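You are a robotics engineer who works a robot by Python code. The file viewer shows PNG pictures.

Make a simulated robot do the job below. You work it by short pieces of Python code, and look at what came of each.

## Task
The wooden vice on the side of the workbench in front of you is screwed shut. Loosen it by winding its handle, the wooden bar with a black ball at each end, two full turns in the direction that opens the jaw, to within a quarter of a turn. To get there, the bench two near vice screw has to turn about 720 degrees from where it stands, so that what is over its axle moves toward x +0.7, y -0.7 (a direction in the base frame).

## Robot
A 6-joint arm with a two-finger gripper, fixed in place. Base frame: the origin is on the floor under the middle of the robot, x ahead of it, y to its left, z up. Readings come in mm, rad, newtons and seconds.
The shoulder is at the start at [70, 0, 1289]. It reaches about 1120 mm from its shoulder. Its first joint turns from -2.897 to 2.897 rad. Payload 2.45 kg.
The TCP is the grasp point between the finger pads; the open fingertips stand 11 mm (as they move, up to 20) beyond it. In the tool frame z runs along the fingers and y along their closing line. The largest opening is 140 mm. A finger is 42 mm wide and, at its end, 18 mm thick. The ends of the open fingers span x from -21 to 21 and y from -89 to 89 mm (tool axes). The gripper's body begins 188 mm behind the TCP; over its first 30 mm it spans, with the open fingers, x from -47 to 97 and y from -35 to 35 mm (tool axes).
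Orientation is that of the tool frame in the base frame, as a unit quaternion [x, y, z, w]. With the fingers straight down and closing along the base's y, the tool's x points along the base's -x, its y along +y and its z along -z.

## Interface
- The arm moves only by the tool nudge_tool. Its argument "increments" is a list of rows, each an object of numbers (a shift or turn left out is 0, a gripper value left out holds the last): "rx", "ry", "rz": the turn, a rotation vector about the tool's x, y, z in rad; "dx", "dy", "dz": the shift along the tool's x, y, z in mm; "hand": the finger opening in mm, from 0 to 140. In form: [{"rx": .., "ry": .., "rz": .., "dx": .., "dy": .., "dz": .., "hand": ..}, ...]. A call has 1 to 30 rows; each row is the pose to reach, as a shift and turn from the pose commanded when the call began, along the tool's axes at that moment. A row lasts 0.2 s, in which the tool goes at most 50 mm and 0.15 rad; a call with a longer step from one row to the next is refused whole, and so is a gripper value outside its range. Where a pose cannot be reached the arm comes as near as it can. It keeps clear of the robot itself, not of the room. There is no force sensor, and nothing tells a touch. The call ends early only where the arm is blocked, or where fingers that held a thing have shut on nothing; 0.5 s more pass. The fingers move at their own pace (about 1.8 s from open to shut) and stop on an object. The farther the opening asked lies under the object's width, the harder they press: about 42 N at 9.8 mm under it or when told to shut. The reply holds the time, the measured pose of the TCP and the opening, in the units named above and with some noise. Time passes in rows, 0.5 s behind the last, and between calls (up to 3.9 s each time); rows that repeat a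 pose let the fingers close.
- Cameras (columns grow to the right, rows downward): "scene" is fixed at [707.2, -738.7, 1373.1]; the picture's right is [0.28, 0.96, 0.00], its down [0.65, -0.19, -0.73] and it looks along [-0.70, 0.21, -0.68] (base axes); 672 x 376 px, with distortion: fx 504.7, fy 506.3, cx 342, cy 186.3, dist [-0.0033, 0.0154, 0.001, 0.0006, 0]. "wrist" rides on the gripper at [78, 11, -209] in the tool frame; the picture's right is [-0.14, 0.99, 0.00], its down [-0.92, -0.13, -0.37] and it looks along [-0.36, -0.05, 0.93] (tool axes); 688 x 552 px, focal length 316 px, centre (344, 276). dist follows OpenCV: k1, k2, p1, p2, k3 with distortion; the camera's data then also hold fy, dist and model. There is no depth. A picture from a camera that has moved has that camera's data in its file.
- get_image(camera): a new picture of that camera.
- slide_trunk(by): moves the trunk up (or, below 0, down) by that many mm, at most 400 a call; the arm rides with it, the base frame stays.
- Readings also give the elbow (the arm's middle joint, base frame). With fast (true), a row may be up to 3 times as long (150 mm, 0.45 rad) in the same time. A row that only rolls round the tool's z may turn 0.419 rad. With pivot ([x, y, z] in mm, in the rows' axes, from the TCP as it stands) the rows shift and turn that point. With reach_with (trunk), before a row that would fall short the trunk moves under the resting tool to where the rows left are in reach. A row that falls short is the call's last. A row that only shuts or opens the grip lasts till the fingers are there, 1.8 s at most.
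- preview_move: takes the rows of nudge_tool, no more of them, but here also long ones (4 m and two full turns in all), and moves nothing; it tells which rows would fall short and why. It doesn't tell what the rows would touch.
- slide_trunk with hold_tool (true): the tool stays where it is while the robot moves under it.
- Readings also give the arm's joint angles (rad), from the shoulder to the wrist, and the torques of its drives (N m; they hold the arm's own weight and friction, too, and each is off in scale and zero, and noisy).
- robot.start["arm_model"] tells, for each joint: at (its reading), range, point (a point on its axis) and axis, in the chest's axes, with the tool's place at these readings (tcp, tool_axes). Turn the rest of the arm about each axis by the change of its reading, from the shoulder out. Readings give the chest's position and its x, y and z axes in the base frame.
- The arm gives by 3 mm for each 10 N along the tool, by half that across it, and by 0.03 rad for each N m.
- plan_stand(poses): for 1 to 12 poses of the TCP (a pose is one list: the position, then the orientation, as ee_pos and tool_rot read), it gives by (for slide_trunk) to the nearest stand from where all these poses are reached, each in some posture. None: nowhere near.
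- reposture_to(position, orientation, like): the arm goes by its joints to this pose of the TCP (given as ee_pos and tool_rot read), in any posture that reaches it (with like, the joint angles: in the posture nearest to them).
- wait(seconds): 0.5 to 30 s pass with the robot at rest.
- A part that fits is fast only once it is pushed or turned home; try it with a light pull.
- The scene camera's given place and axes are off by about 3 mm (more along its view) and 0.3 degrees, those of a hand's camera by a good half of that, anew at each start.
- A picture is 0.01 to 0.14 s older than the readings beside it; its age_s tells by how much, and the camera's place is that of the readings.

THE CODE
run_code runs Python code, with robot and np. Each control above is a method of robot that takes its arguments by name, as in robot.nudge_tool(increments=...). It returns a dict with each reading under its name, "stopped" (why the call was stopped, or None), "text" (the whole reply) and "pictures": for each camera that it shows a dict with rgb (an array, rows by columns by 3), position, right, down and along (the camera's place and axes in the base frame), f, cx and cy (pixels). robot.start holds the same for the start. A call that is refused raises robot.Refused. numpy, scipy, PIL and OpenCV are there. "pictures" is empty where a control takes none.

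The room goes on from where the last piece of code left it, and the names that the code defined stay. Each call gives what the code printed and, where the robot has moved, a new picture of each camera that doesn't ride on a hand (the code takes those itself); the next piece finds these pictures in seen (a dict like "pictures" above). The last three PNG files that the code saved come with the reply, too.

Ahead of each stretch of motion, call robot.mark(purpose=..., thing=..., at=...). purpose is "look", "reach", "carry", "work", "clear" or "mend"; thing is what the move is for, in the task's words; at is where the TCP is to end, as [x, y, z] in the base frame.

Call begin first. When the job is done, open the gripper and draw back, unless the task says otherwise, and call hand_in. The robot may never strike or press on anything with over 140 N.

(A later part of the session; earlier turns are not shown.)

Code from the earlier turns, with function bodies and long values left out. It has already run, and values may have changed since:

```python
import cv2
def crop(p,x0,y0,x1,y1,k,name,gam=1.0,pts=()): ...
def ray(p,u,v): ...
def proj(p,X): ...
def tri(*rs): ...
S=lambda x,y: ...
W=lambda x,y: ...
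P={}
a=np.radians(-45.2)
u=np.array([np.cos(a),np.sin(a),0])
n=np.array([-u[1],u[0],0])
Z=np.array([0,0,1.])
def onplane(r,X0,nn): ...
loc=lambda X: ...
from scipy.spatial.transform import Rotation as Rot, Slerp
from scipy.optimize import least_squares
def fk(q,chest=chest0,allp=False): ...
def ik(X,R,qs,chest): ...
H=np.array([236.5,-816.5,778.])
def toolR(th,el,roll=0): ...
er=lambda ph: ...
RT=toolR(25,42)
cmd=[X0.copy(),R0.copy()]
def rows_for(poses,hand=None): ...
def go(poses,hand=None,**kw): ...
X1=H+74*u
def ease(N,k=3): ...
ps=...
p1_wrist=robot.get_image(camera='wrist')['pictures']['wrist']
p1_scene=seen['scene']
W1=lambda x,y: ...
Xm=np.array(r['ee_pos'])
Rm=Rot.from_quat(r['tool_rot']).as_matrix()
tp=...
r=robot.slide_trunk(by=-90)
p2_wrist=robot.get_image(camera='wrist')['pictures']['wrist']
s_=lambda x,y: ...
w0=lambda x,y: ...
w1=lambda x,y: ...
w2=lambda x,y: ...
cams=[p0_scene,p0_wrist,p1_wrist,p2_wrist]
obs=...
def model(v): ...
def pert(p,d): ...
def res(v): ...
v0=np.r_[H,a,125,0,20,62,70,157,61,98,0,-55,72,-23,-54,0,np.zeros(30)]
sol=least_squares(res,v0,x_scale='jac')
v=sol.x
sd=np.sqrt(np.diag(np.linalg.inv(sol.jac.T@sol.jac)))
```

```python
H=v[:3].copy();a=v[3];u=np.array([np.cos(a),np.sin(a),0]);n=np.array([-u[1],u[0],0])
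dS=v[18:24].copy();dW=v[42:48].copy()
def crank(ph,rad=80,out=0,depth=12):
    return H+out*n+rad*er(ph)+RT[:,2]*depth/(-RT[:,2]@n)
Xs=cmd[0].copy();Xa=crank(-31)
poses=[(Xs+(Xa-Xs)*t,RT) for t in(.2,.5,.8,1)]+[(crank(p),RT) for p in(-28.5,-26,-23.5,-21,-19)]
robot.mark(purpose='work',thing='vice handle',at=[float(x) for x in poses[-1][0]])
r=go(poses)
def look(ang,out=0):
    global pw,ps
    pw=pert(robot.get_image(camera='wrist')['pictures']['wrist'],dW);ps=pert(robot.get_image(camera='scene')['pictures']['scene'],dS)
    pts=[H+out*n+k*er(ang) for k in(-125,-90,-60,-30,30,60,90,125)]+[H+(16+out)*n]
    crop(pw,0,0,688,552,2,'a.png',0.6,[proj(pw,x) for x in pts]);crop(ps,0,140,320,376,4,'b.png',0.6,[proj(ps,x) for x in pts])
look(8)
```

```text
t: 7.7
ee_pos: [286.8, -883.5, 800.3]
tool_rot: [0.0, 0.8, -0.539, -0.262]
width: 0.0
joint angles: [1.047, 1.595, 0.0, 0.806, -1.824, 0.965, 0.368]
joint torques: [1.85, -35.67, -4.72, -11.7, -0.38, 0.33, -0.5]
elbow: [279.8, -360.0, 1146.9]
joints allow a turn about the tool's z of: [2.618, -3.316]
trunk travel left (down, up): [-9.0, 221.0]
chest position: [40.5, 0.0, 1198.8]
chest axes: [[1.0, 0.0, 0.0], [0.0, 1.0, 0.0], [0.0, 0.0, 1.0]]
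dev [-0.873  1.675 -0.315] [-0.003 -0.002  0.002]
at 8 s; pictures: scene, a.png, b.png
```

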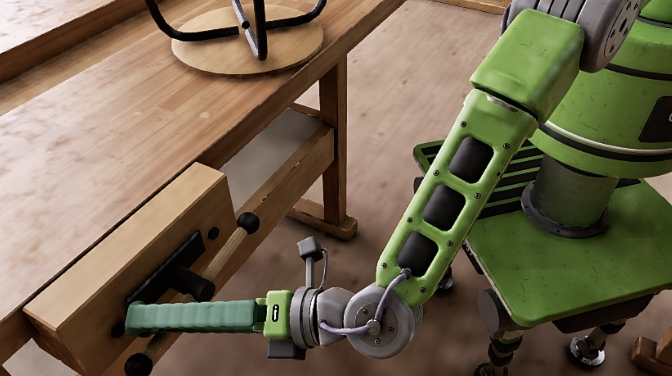

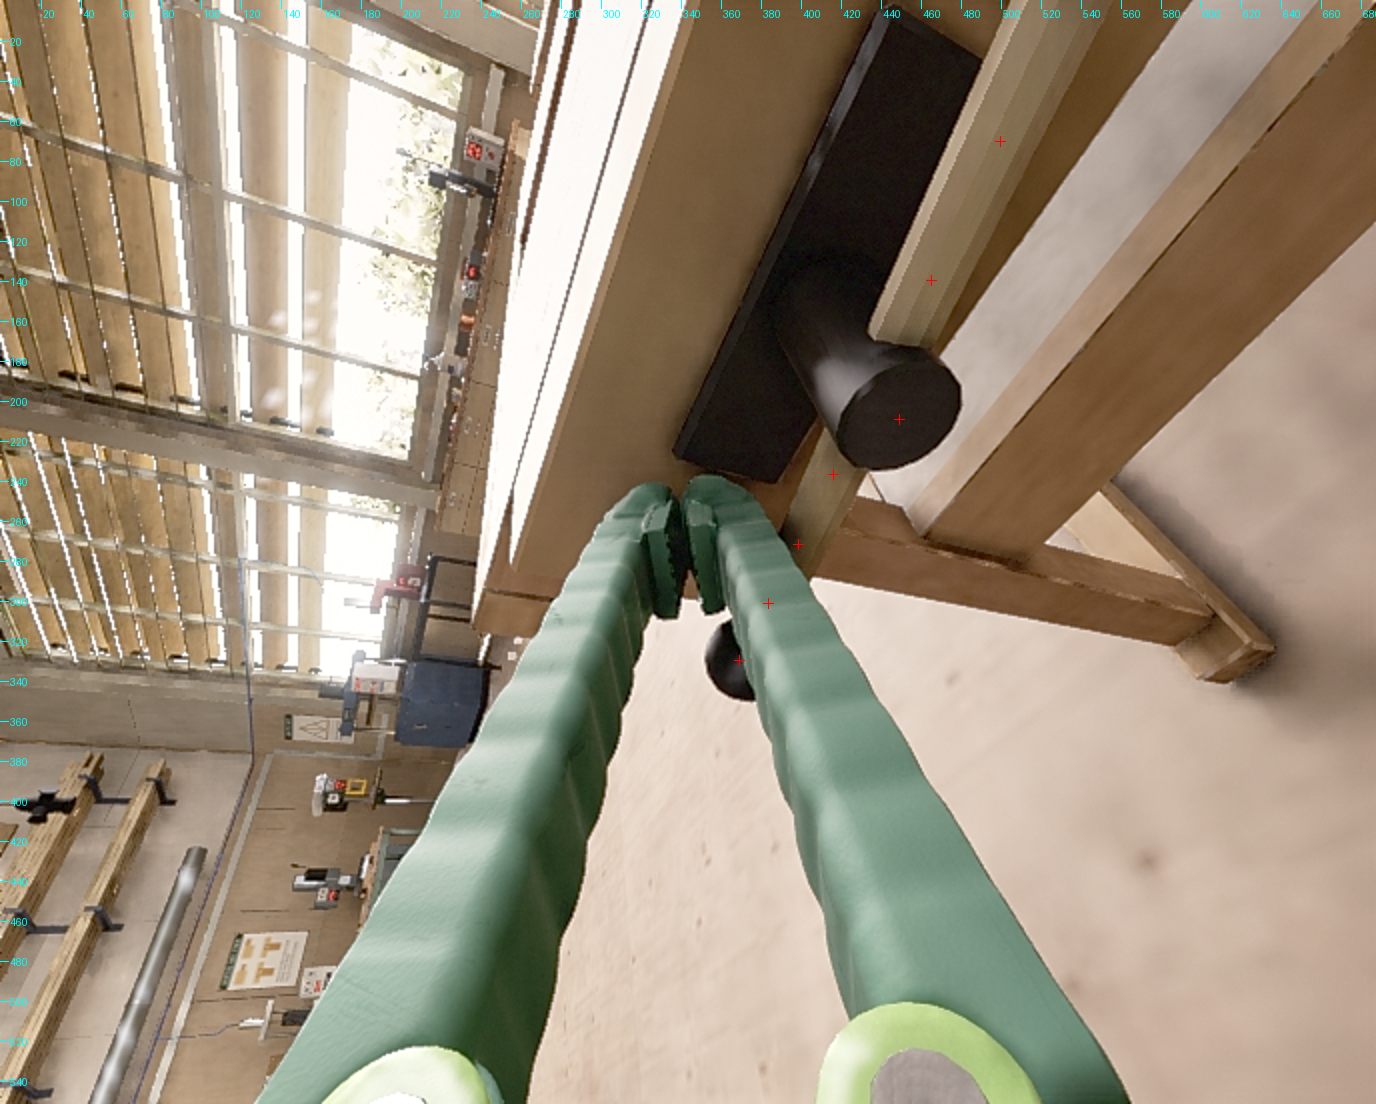

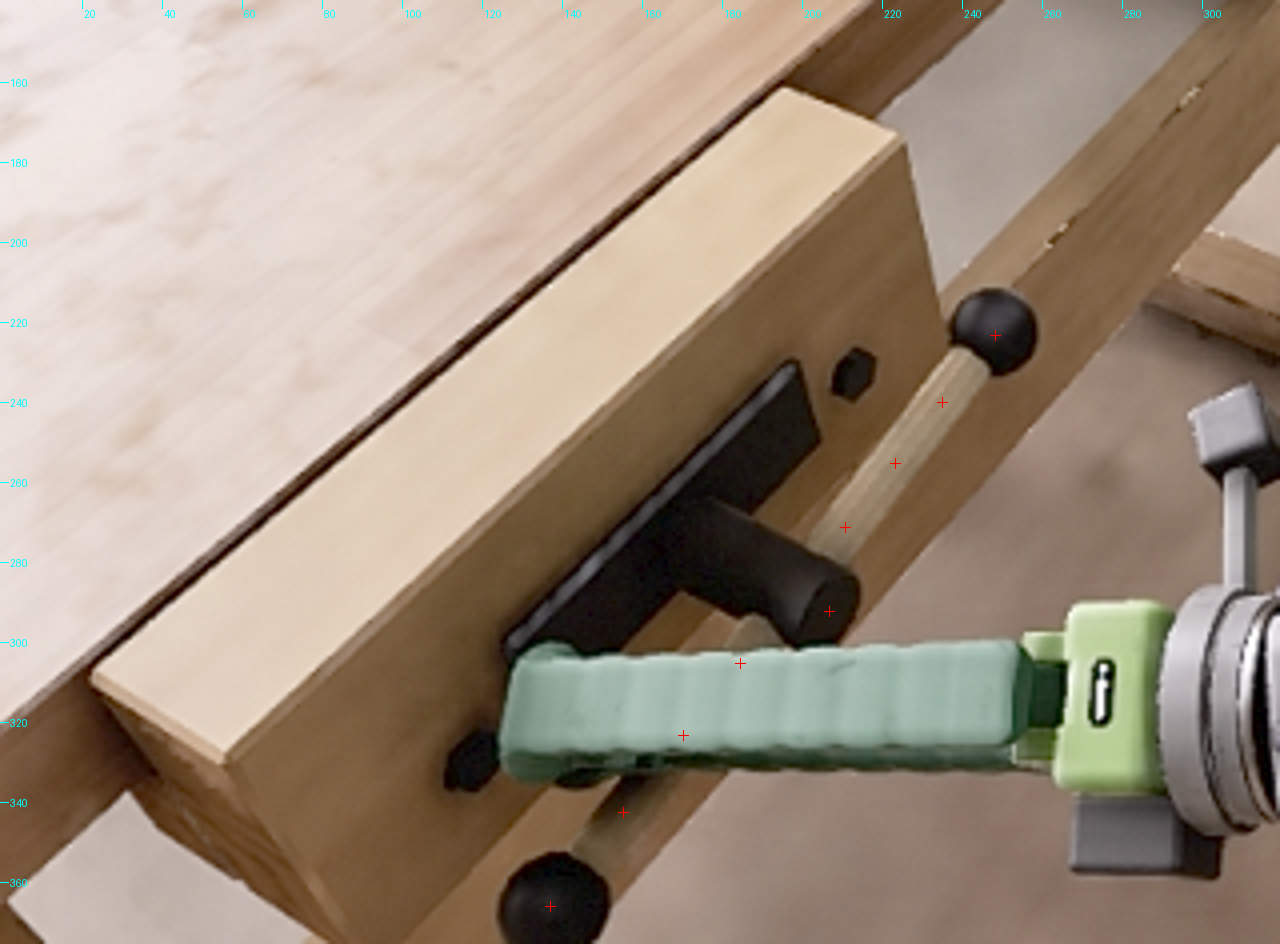

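```python
pitch=5.
def arc(p0,p1,N): return [(crank(p,out=pitch*(p+27)/360),RT) for p in p0+(p1-p0)*ease(N,2)]
poses=arc(-19,153,18)
robot.mark(purpose='work',thing='vice handle',at=[float(x) for x in poses[-1][0]])
r=go(poses);look(180,2.5)
```

```text
t: 11.7
ee_pos: [187.0, -779.5, 737.8]
tool_rot: [-0.001, 0.8, -0.54, -0.262]
width: 0.0
joint angles: [1.11, 1.503, 0.0, 1.36, -2.14, 1.124, 0.873]
joint torques: [2.84, -33.36, -4.68, -8.68, -0.02, 1.46, -0.47]
elbow: [257.4, -373.7, 1187.5]
joints allow a turn about the tool's z of: [2.094, -3.84]
trunk travel left (down, up): [-9.0, 221.0]
chest position: [40.6, 0.0, 1198.8]
chest axes: [[1.0, 0.0, -0.0001], [0.0, 1.0, 0.0], [0.0001, 0.0, 1.0]]
dev [ 1.552  0.118 -0.451] [-0.004 -0.     0.004]
at 12 s; pictures: scene, a.png, b.png
```

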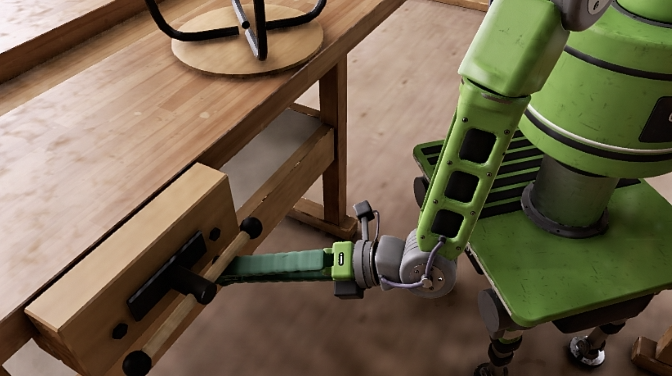

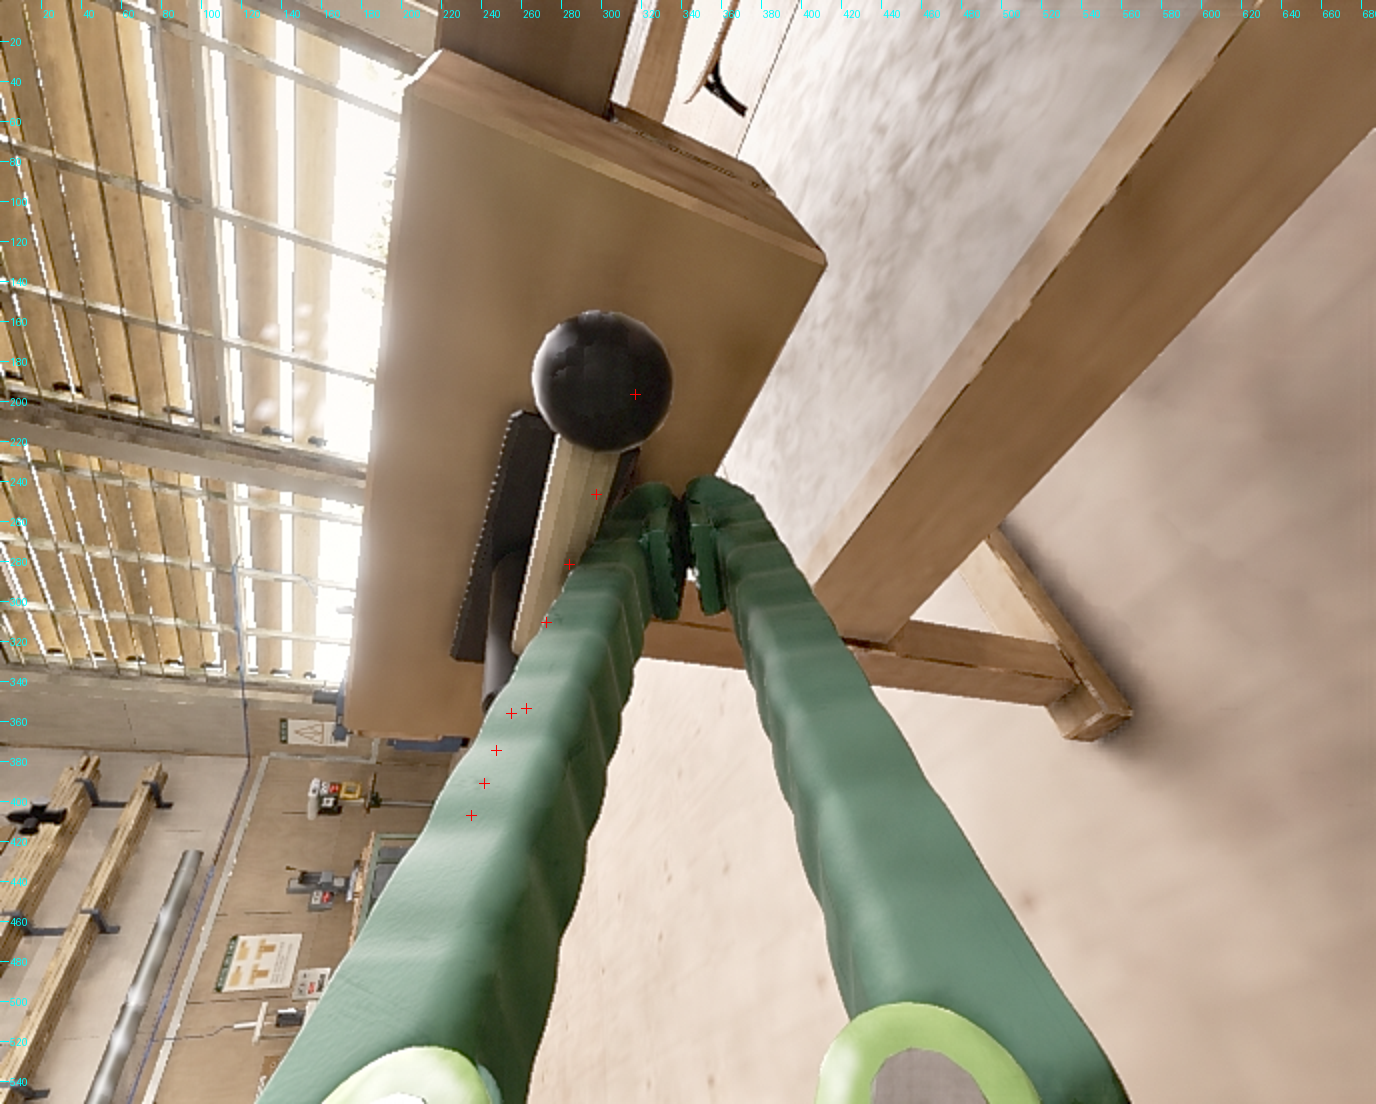

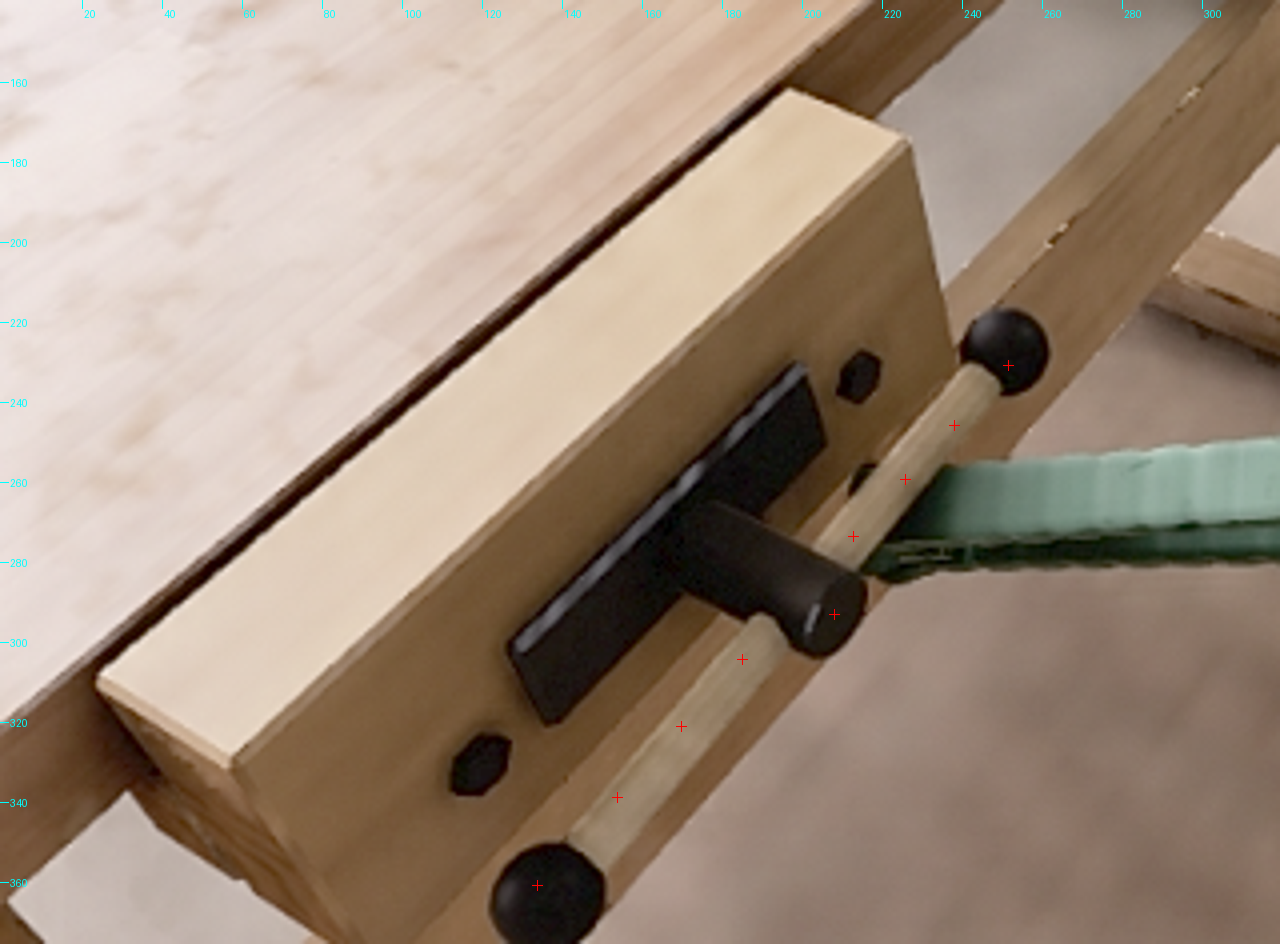

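```python
pitch=5.5
poses=arc(153,332,16)
robot.mark(purpose='work',thing='vice handle',at=[float(x) for x in poses[-1][0]])
r=go(poses);look(360,5.5)
```

```text
t: 15.3
ee_pos: [285.9, -877.4, 812.8]
tool_rot: [0.001, 0.8, -0.539, -0.264]
width: 0.0
joint angles: [1.04, 1.548, 0.0, 0.883, -1.836, 0.979, 0.4]
joint torques: [1.71, -36.0, -4.73, -11.64, -0.57, 0.25, -0.46]
elbow: [280.1, -359.6, 1168.7]
joints allow a turn about the tool's z of: [2.618, -3.316]
trunk travel left (down, up): [-9.0, 221.0]
chest position: [40.5, 0.0, 1198.8]
chest axes: [[1.0, 0.0, 0.0], [0.0, 1.0, 0.0], [0.0, 0.0, 1.0]]
dev [-2.105  0.357  0.672] [-0.003  0.001 -0.002]
at 15 s; pictures: scene, a.png, b.png
```

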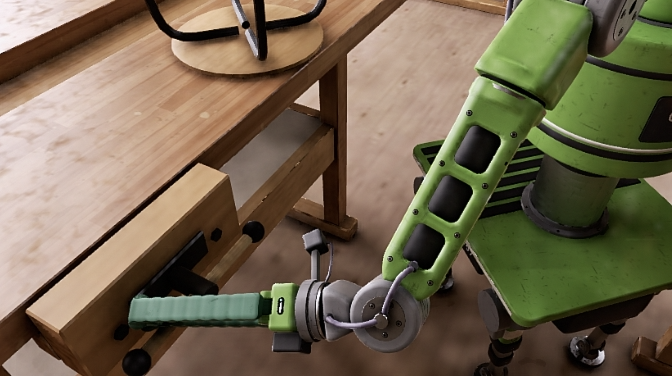

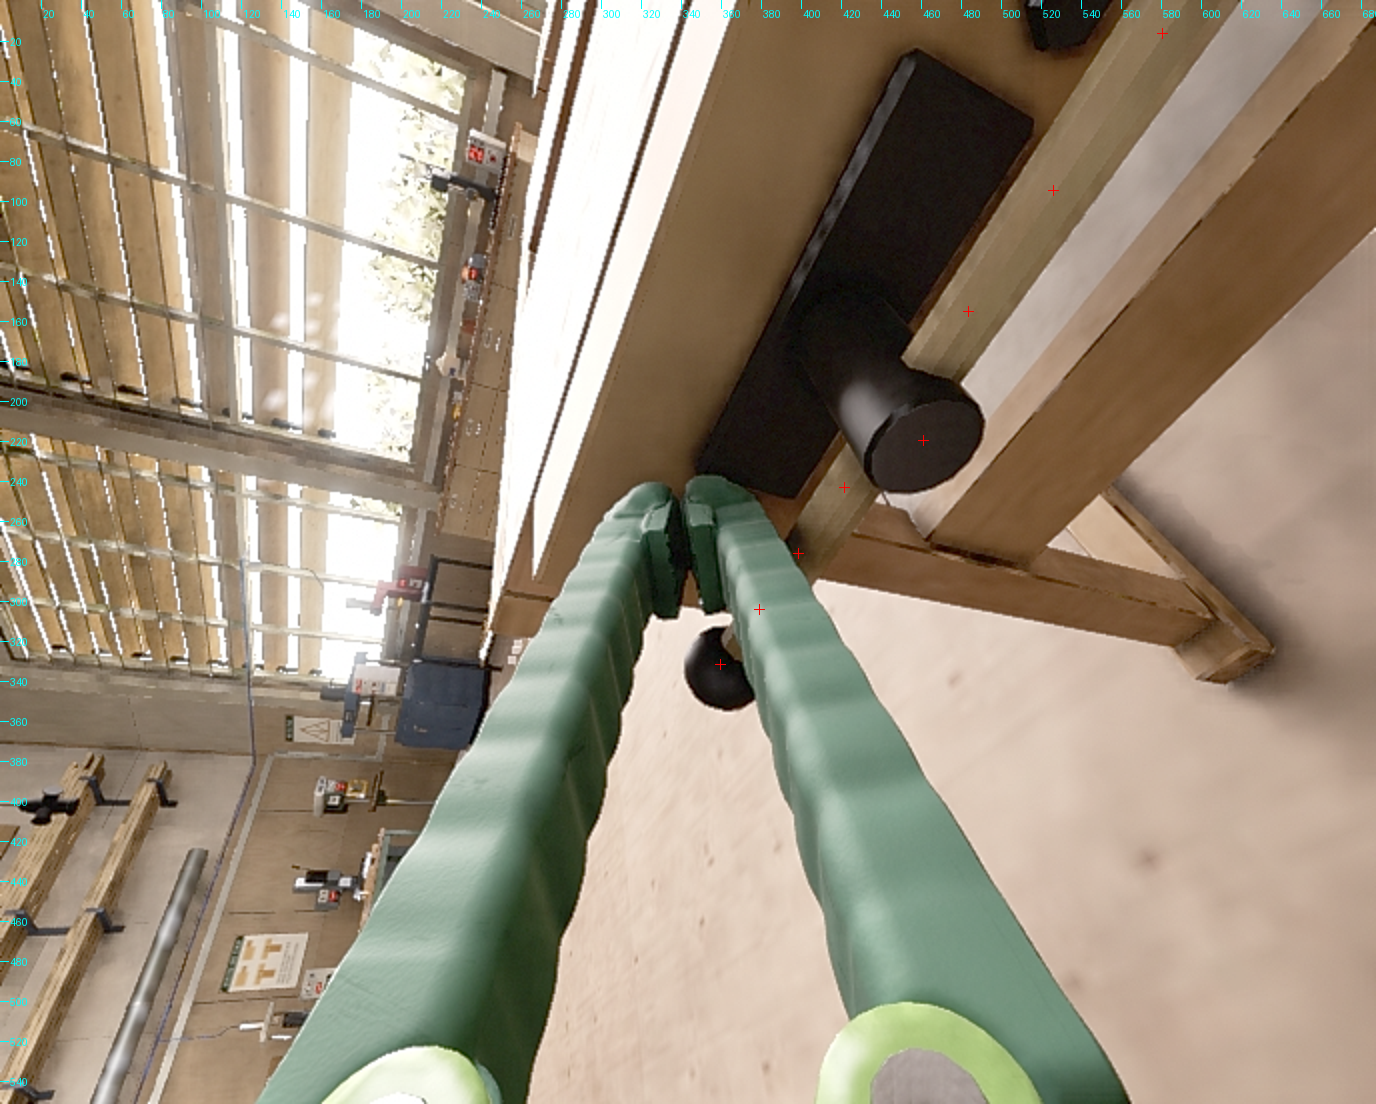

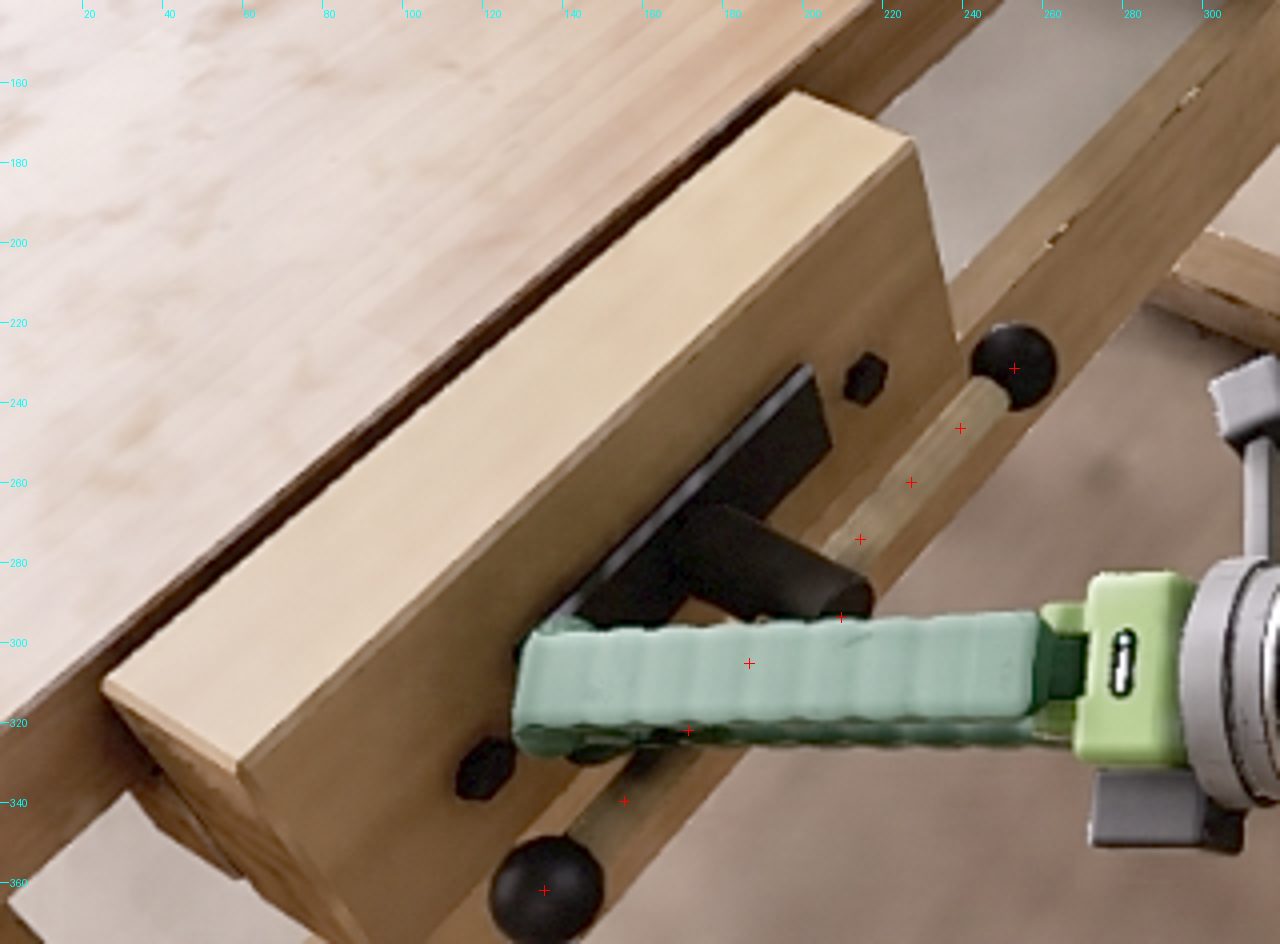

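```python
ps360=ps
poses=arc(332,692,30)
robot.mark(purpose='work',thing='vice handle',at=[float(x) for x in poses[-1][0]])
r=go(poses);look(720,11)
def jaw_out(p):
    m=model(v);g=[m['B']+i*u+j*n for i in np.arange(-1,120,3.) for j in np.arange(-20,14,1.)]
    def samp(pp,o):
        uv=np.array([proj(pp,x+o*n) for x in g],np.float32)
        return cv2.remap(pp['rgb'].mean(2).astype(np.float32),uv[:,:1].copy(),uv[:,1:].copy(),cv2.INTER_LINEAR).ravel()
    ref=samp(pert(p0_scene,dS),0);os_=np.arange(0,16,.25)
    return os_[np.argmax([np.corrcoef(ref,samp(p,o))[0,1] for o in os_])]
print('jaw out',jaw_out(ps360),jaw_out(ps))
```

```text
t: 21.6
ee_pos: [292.3, -873.8, 813.2]
tool_rot: [0.001, 0.8, -0.539, -0.264]
width: 0.0
joint angles: [1.031, 1.543, 0.0, 0.895, -1.834, 0.986, 0.407]
joint torques: [1.58, -35.96, -4.85, -11.48, -0.5, 0.28, -0.5]
elbow: [283.7, -358.5, 1167.7]
joints allow a turn about the tool's z of: [2.618, -3.316]
trunk travel left (down, up): [-9.0, 221.0]
chest position: [40.4, 0.0, 1198.8]
chest axes: [[1.0, 0.0, 0.0001], [0.0, 1.0, 0.0], [-0.0001, 0.0, 1.0]]
dev [0.41  0.064 1.072] [-0.003  0.001 -0.002]
jaw out 6.0 12.0
at 22 s; pictures: scene, a.png, b.png
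```

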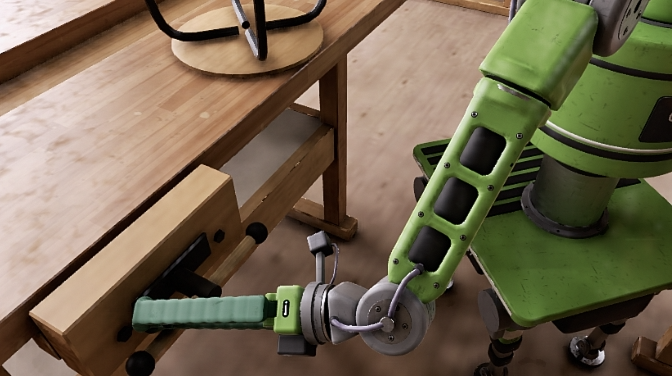

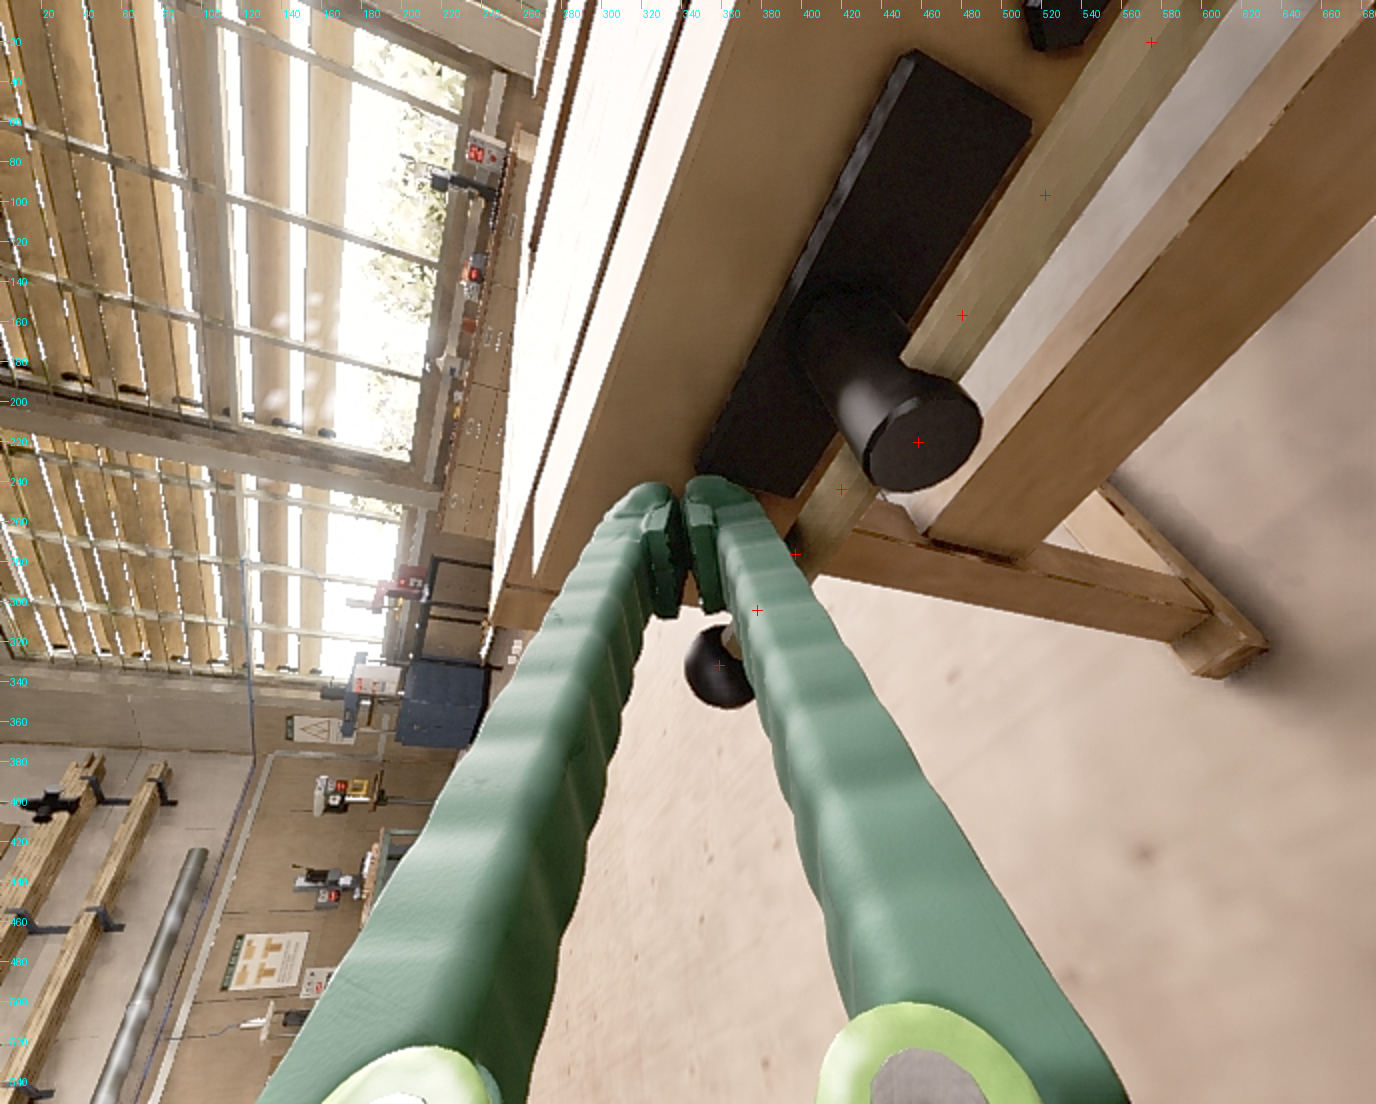

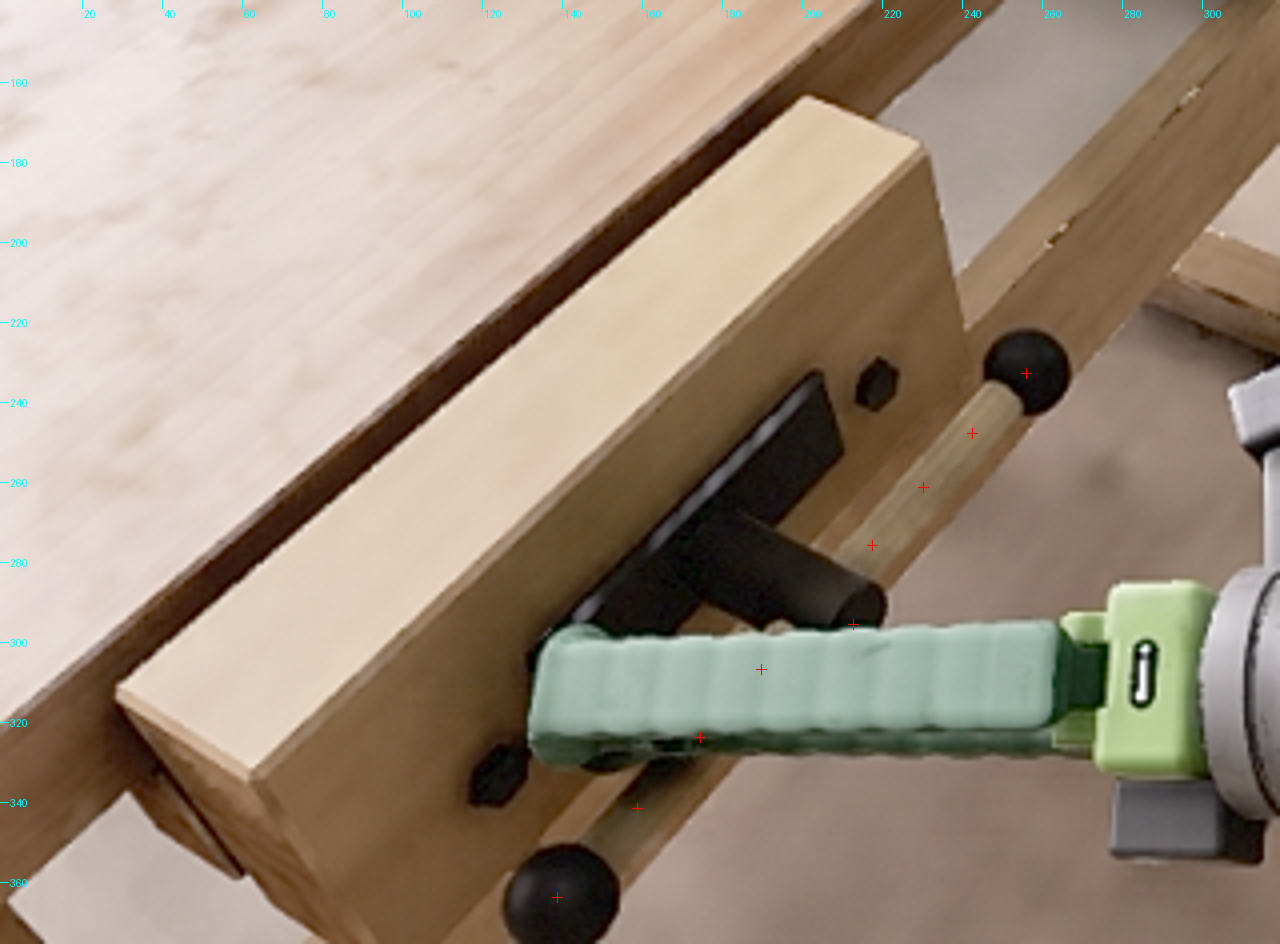

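```python
Xs=cmd[0].copy();Xe=Xs-115*RT[:,2]+75*Z
ss=ease(10,2);poses=[(Xs+(Xe-Xs)*t,RT) for t in ss]
robot.mark(purpose='clear',thing='vice handle',at=[float(x) for x in Xe])
r=go(poses,[0,0,0]+[140]*7);look(720,12);print('jaw out',jaw_out(ps))
```

```text
t: 24.1
ee_pos: [339.3, -773.7, 920.0]
tool_rot: [-0.001, 0.801, -0.537, -0.266]
width: 136.7
joint angles: [0.888, 1.196, 0.0, 1.375, -1.778, 1.1, 0.529]
joint torques: [1.64, -33.99, -4.65, -10.72, -0.47, 0.85, -0.51]
elbow: [323.6, -311.8, 1312.6]
joints allow a turn about the tool's z of: [2.443, -3.491]
trunk travel left (down, up): [-9.0, 221.0]
chest position: [40.5, 0.0, 1198.8]
chest axes: [[1.0, 0.0, 0.0], [0.0, 1.0, 0.0], [0.0, 0.0, 1.0]]
dev [-1.095  1.095  0.352] [ 0.002  0.005 -0.002]
jaw out 12.0
at 24 s; pictures: scene, a.png, b.png
```

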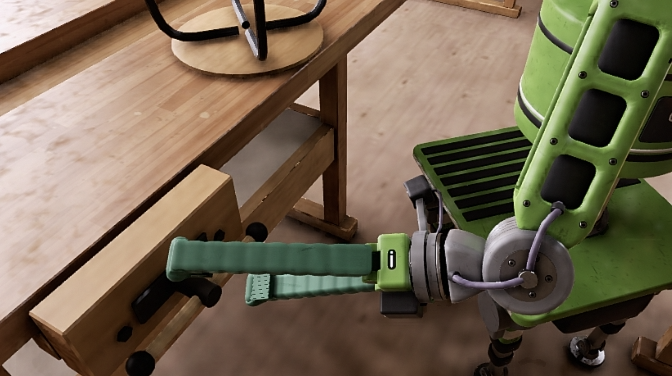

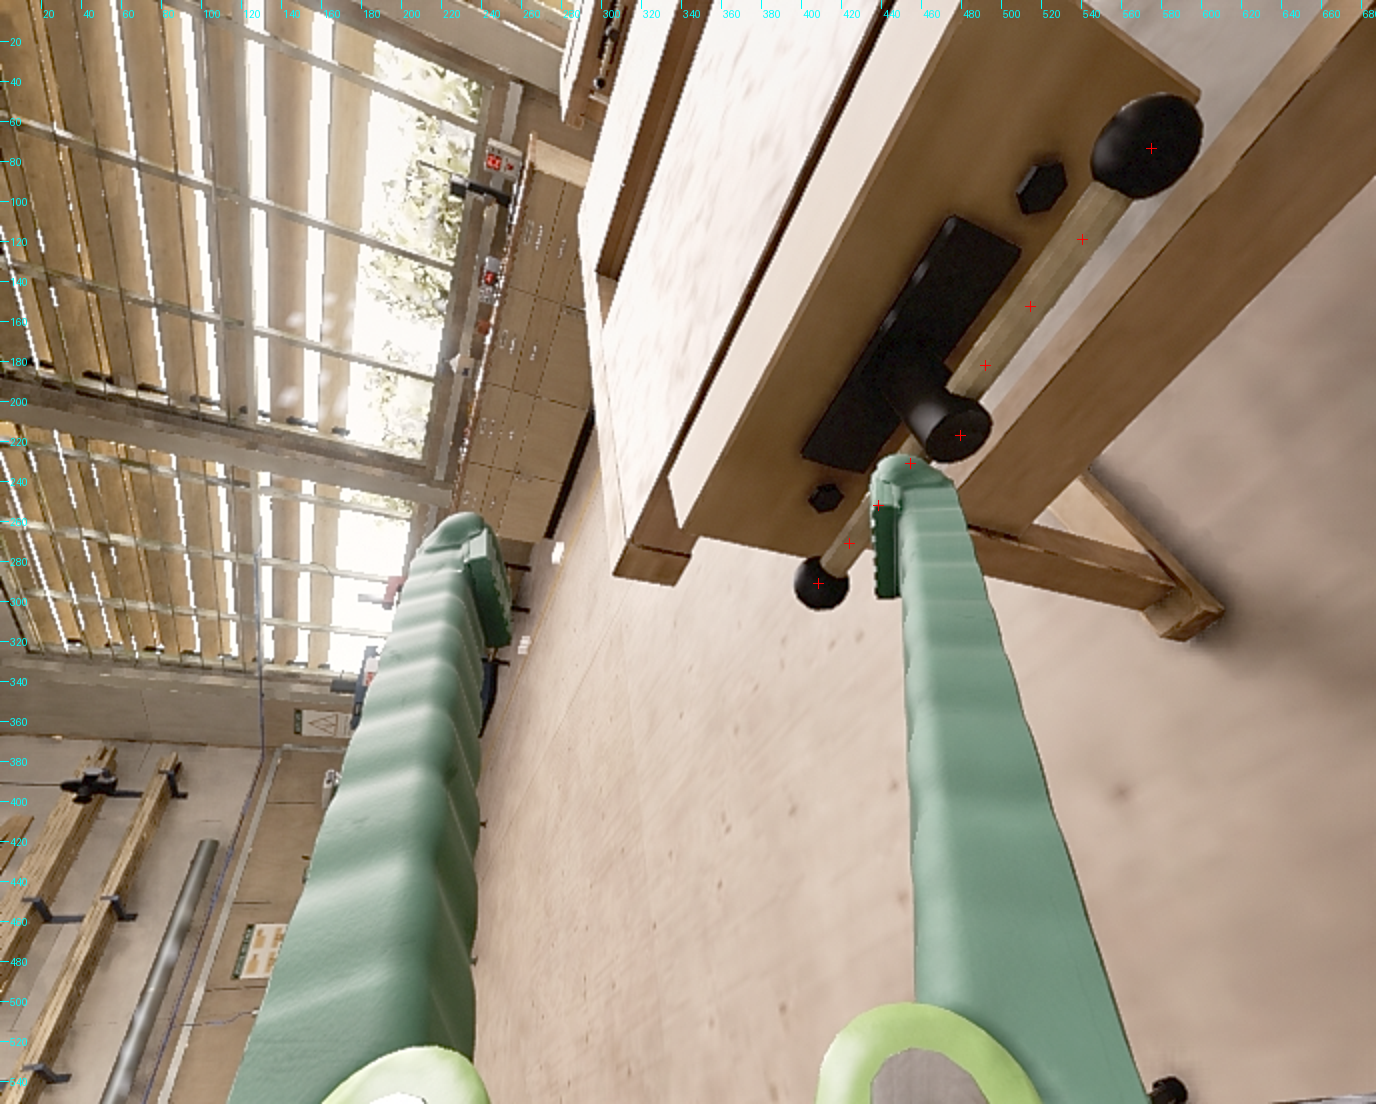

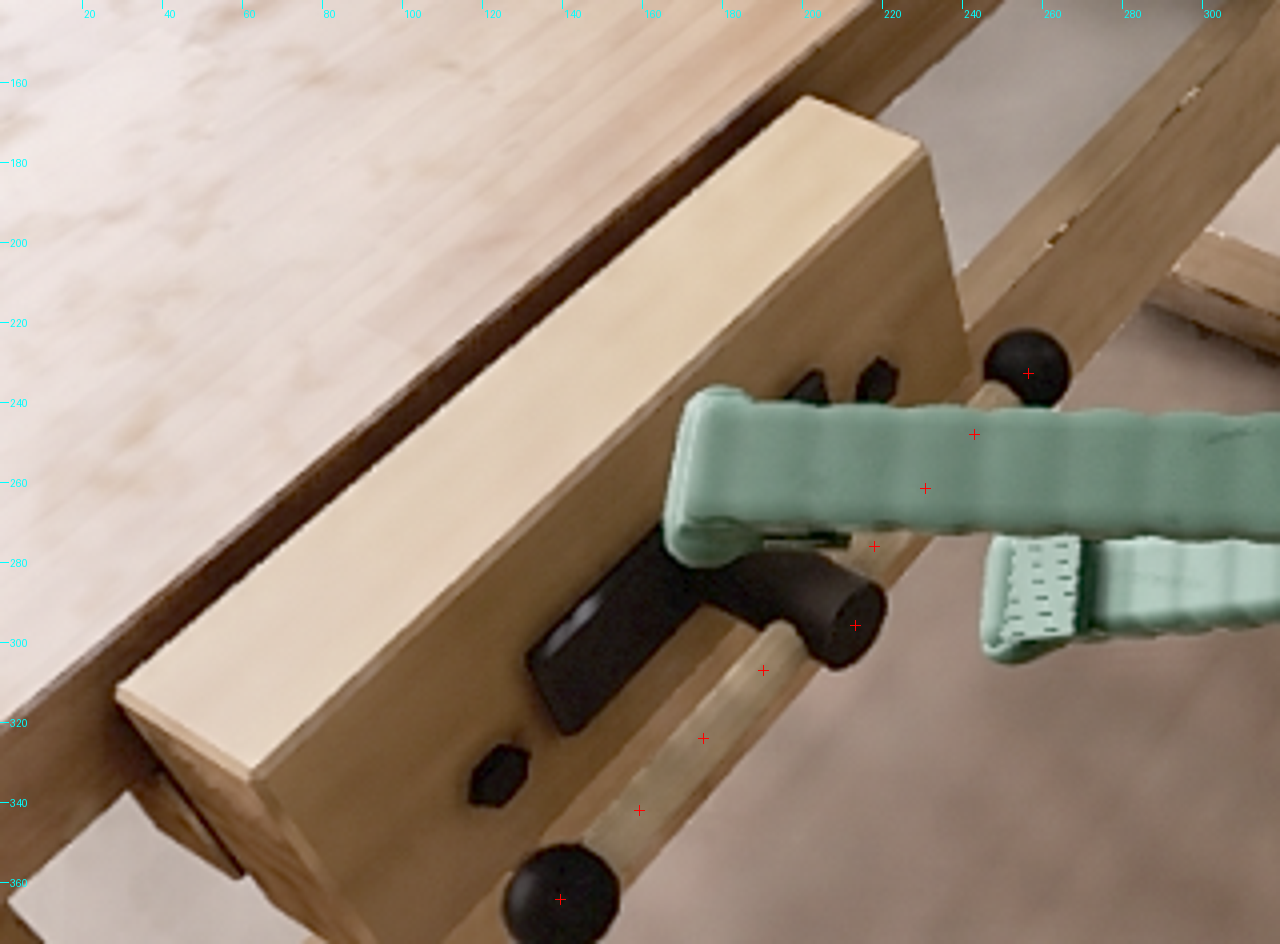

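Request:
hand_in()

```text
Handed in.
```

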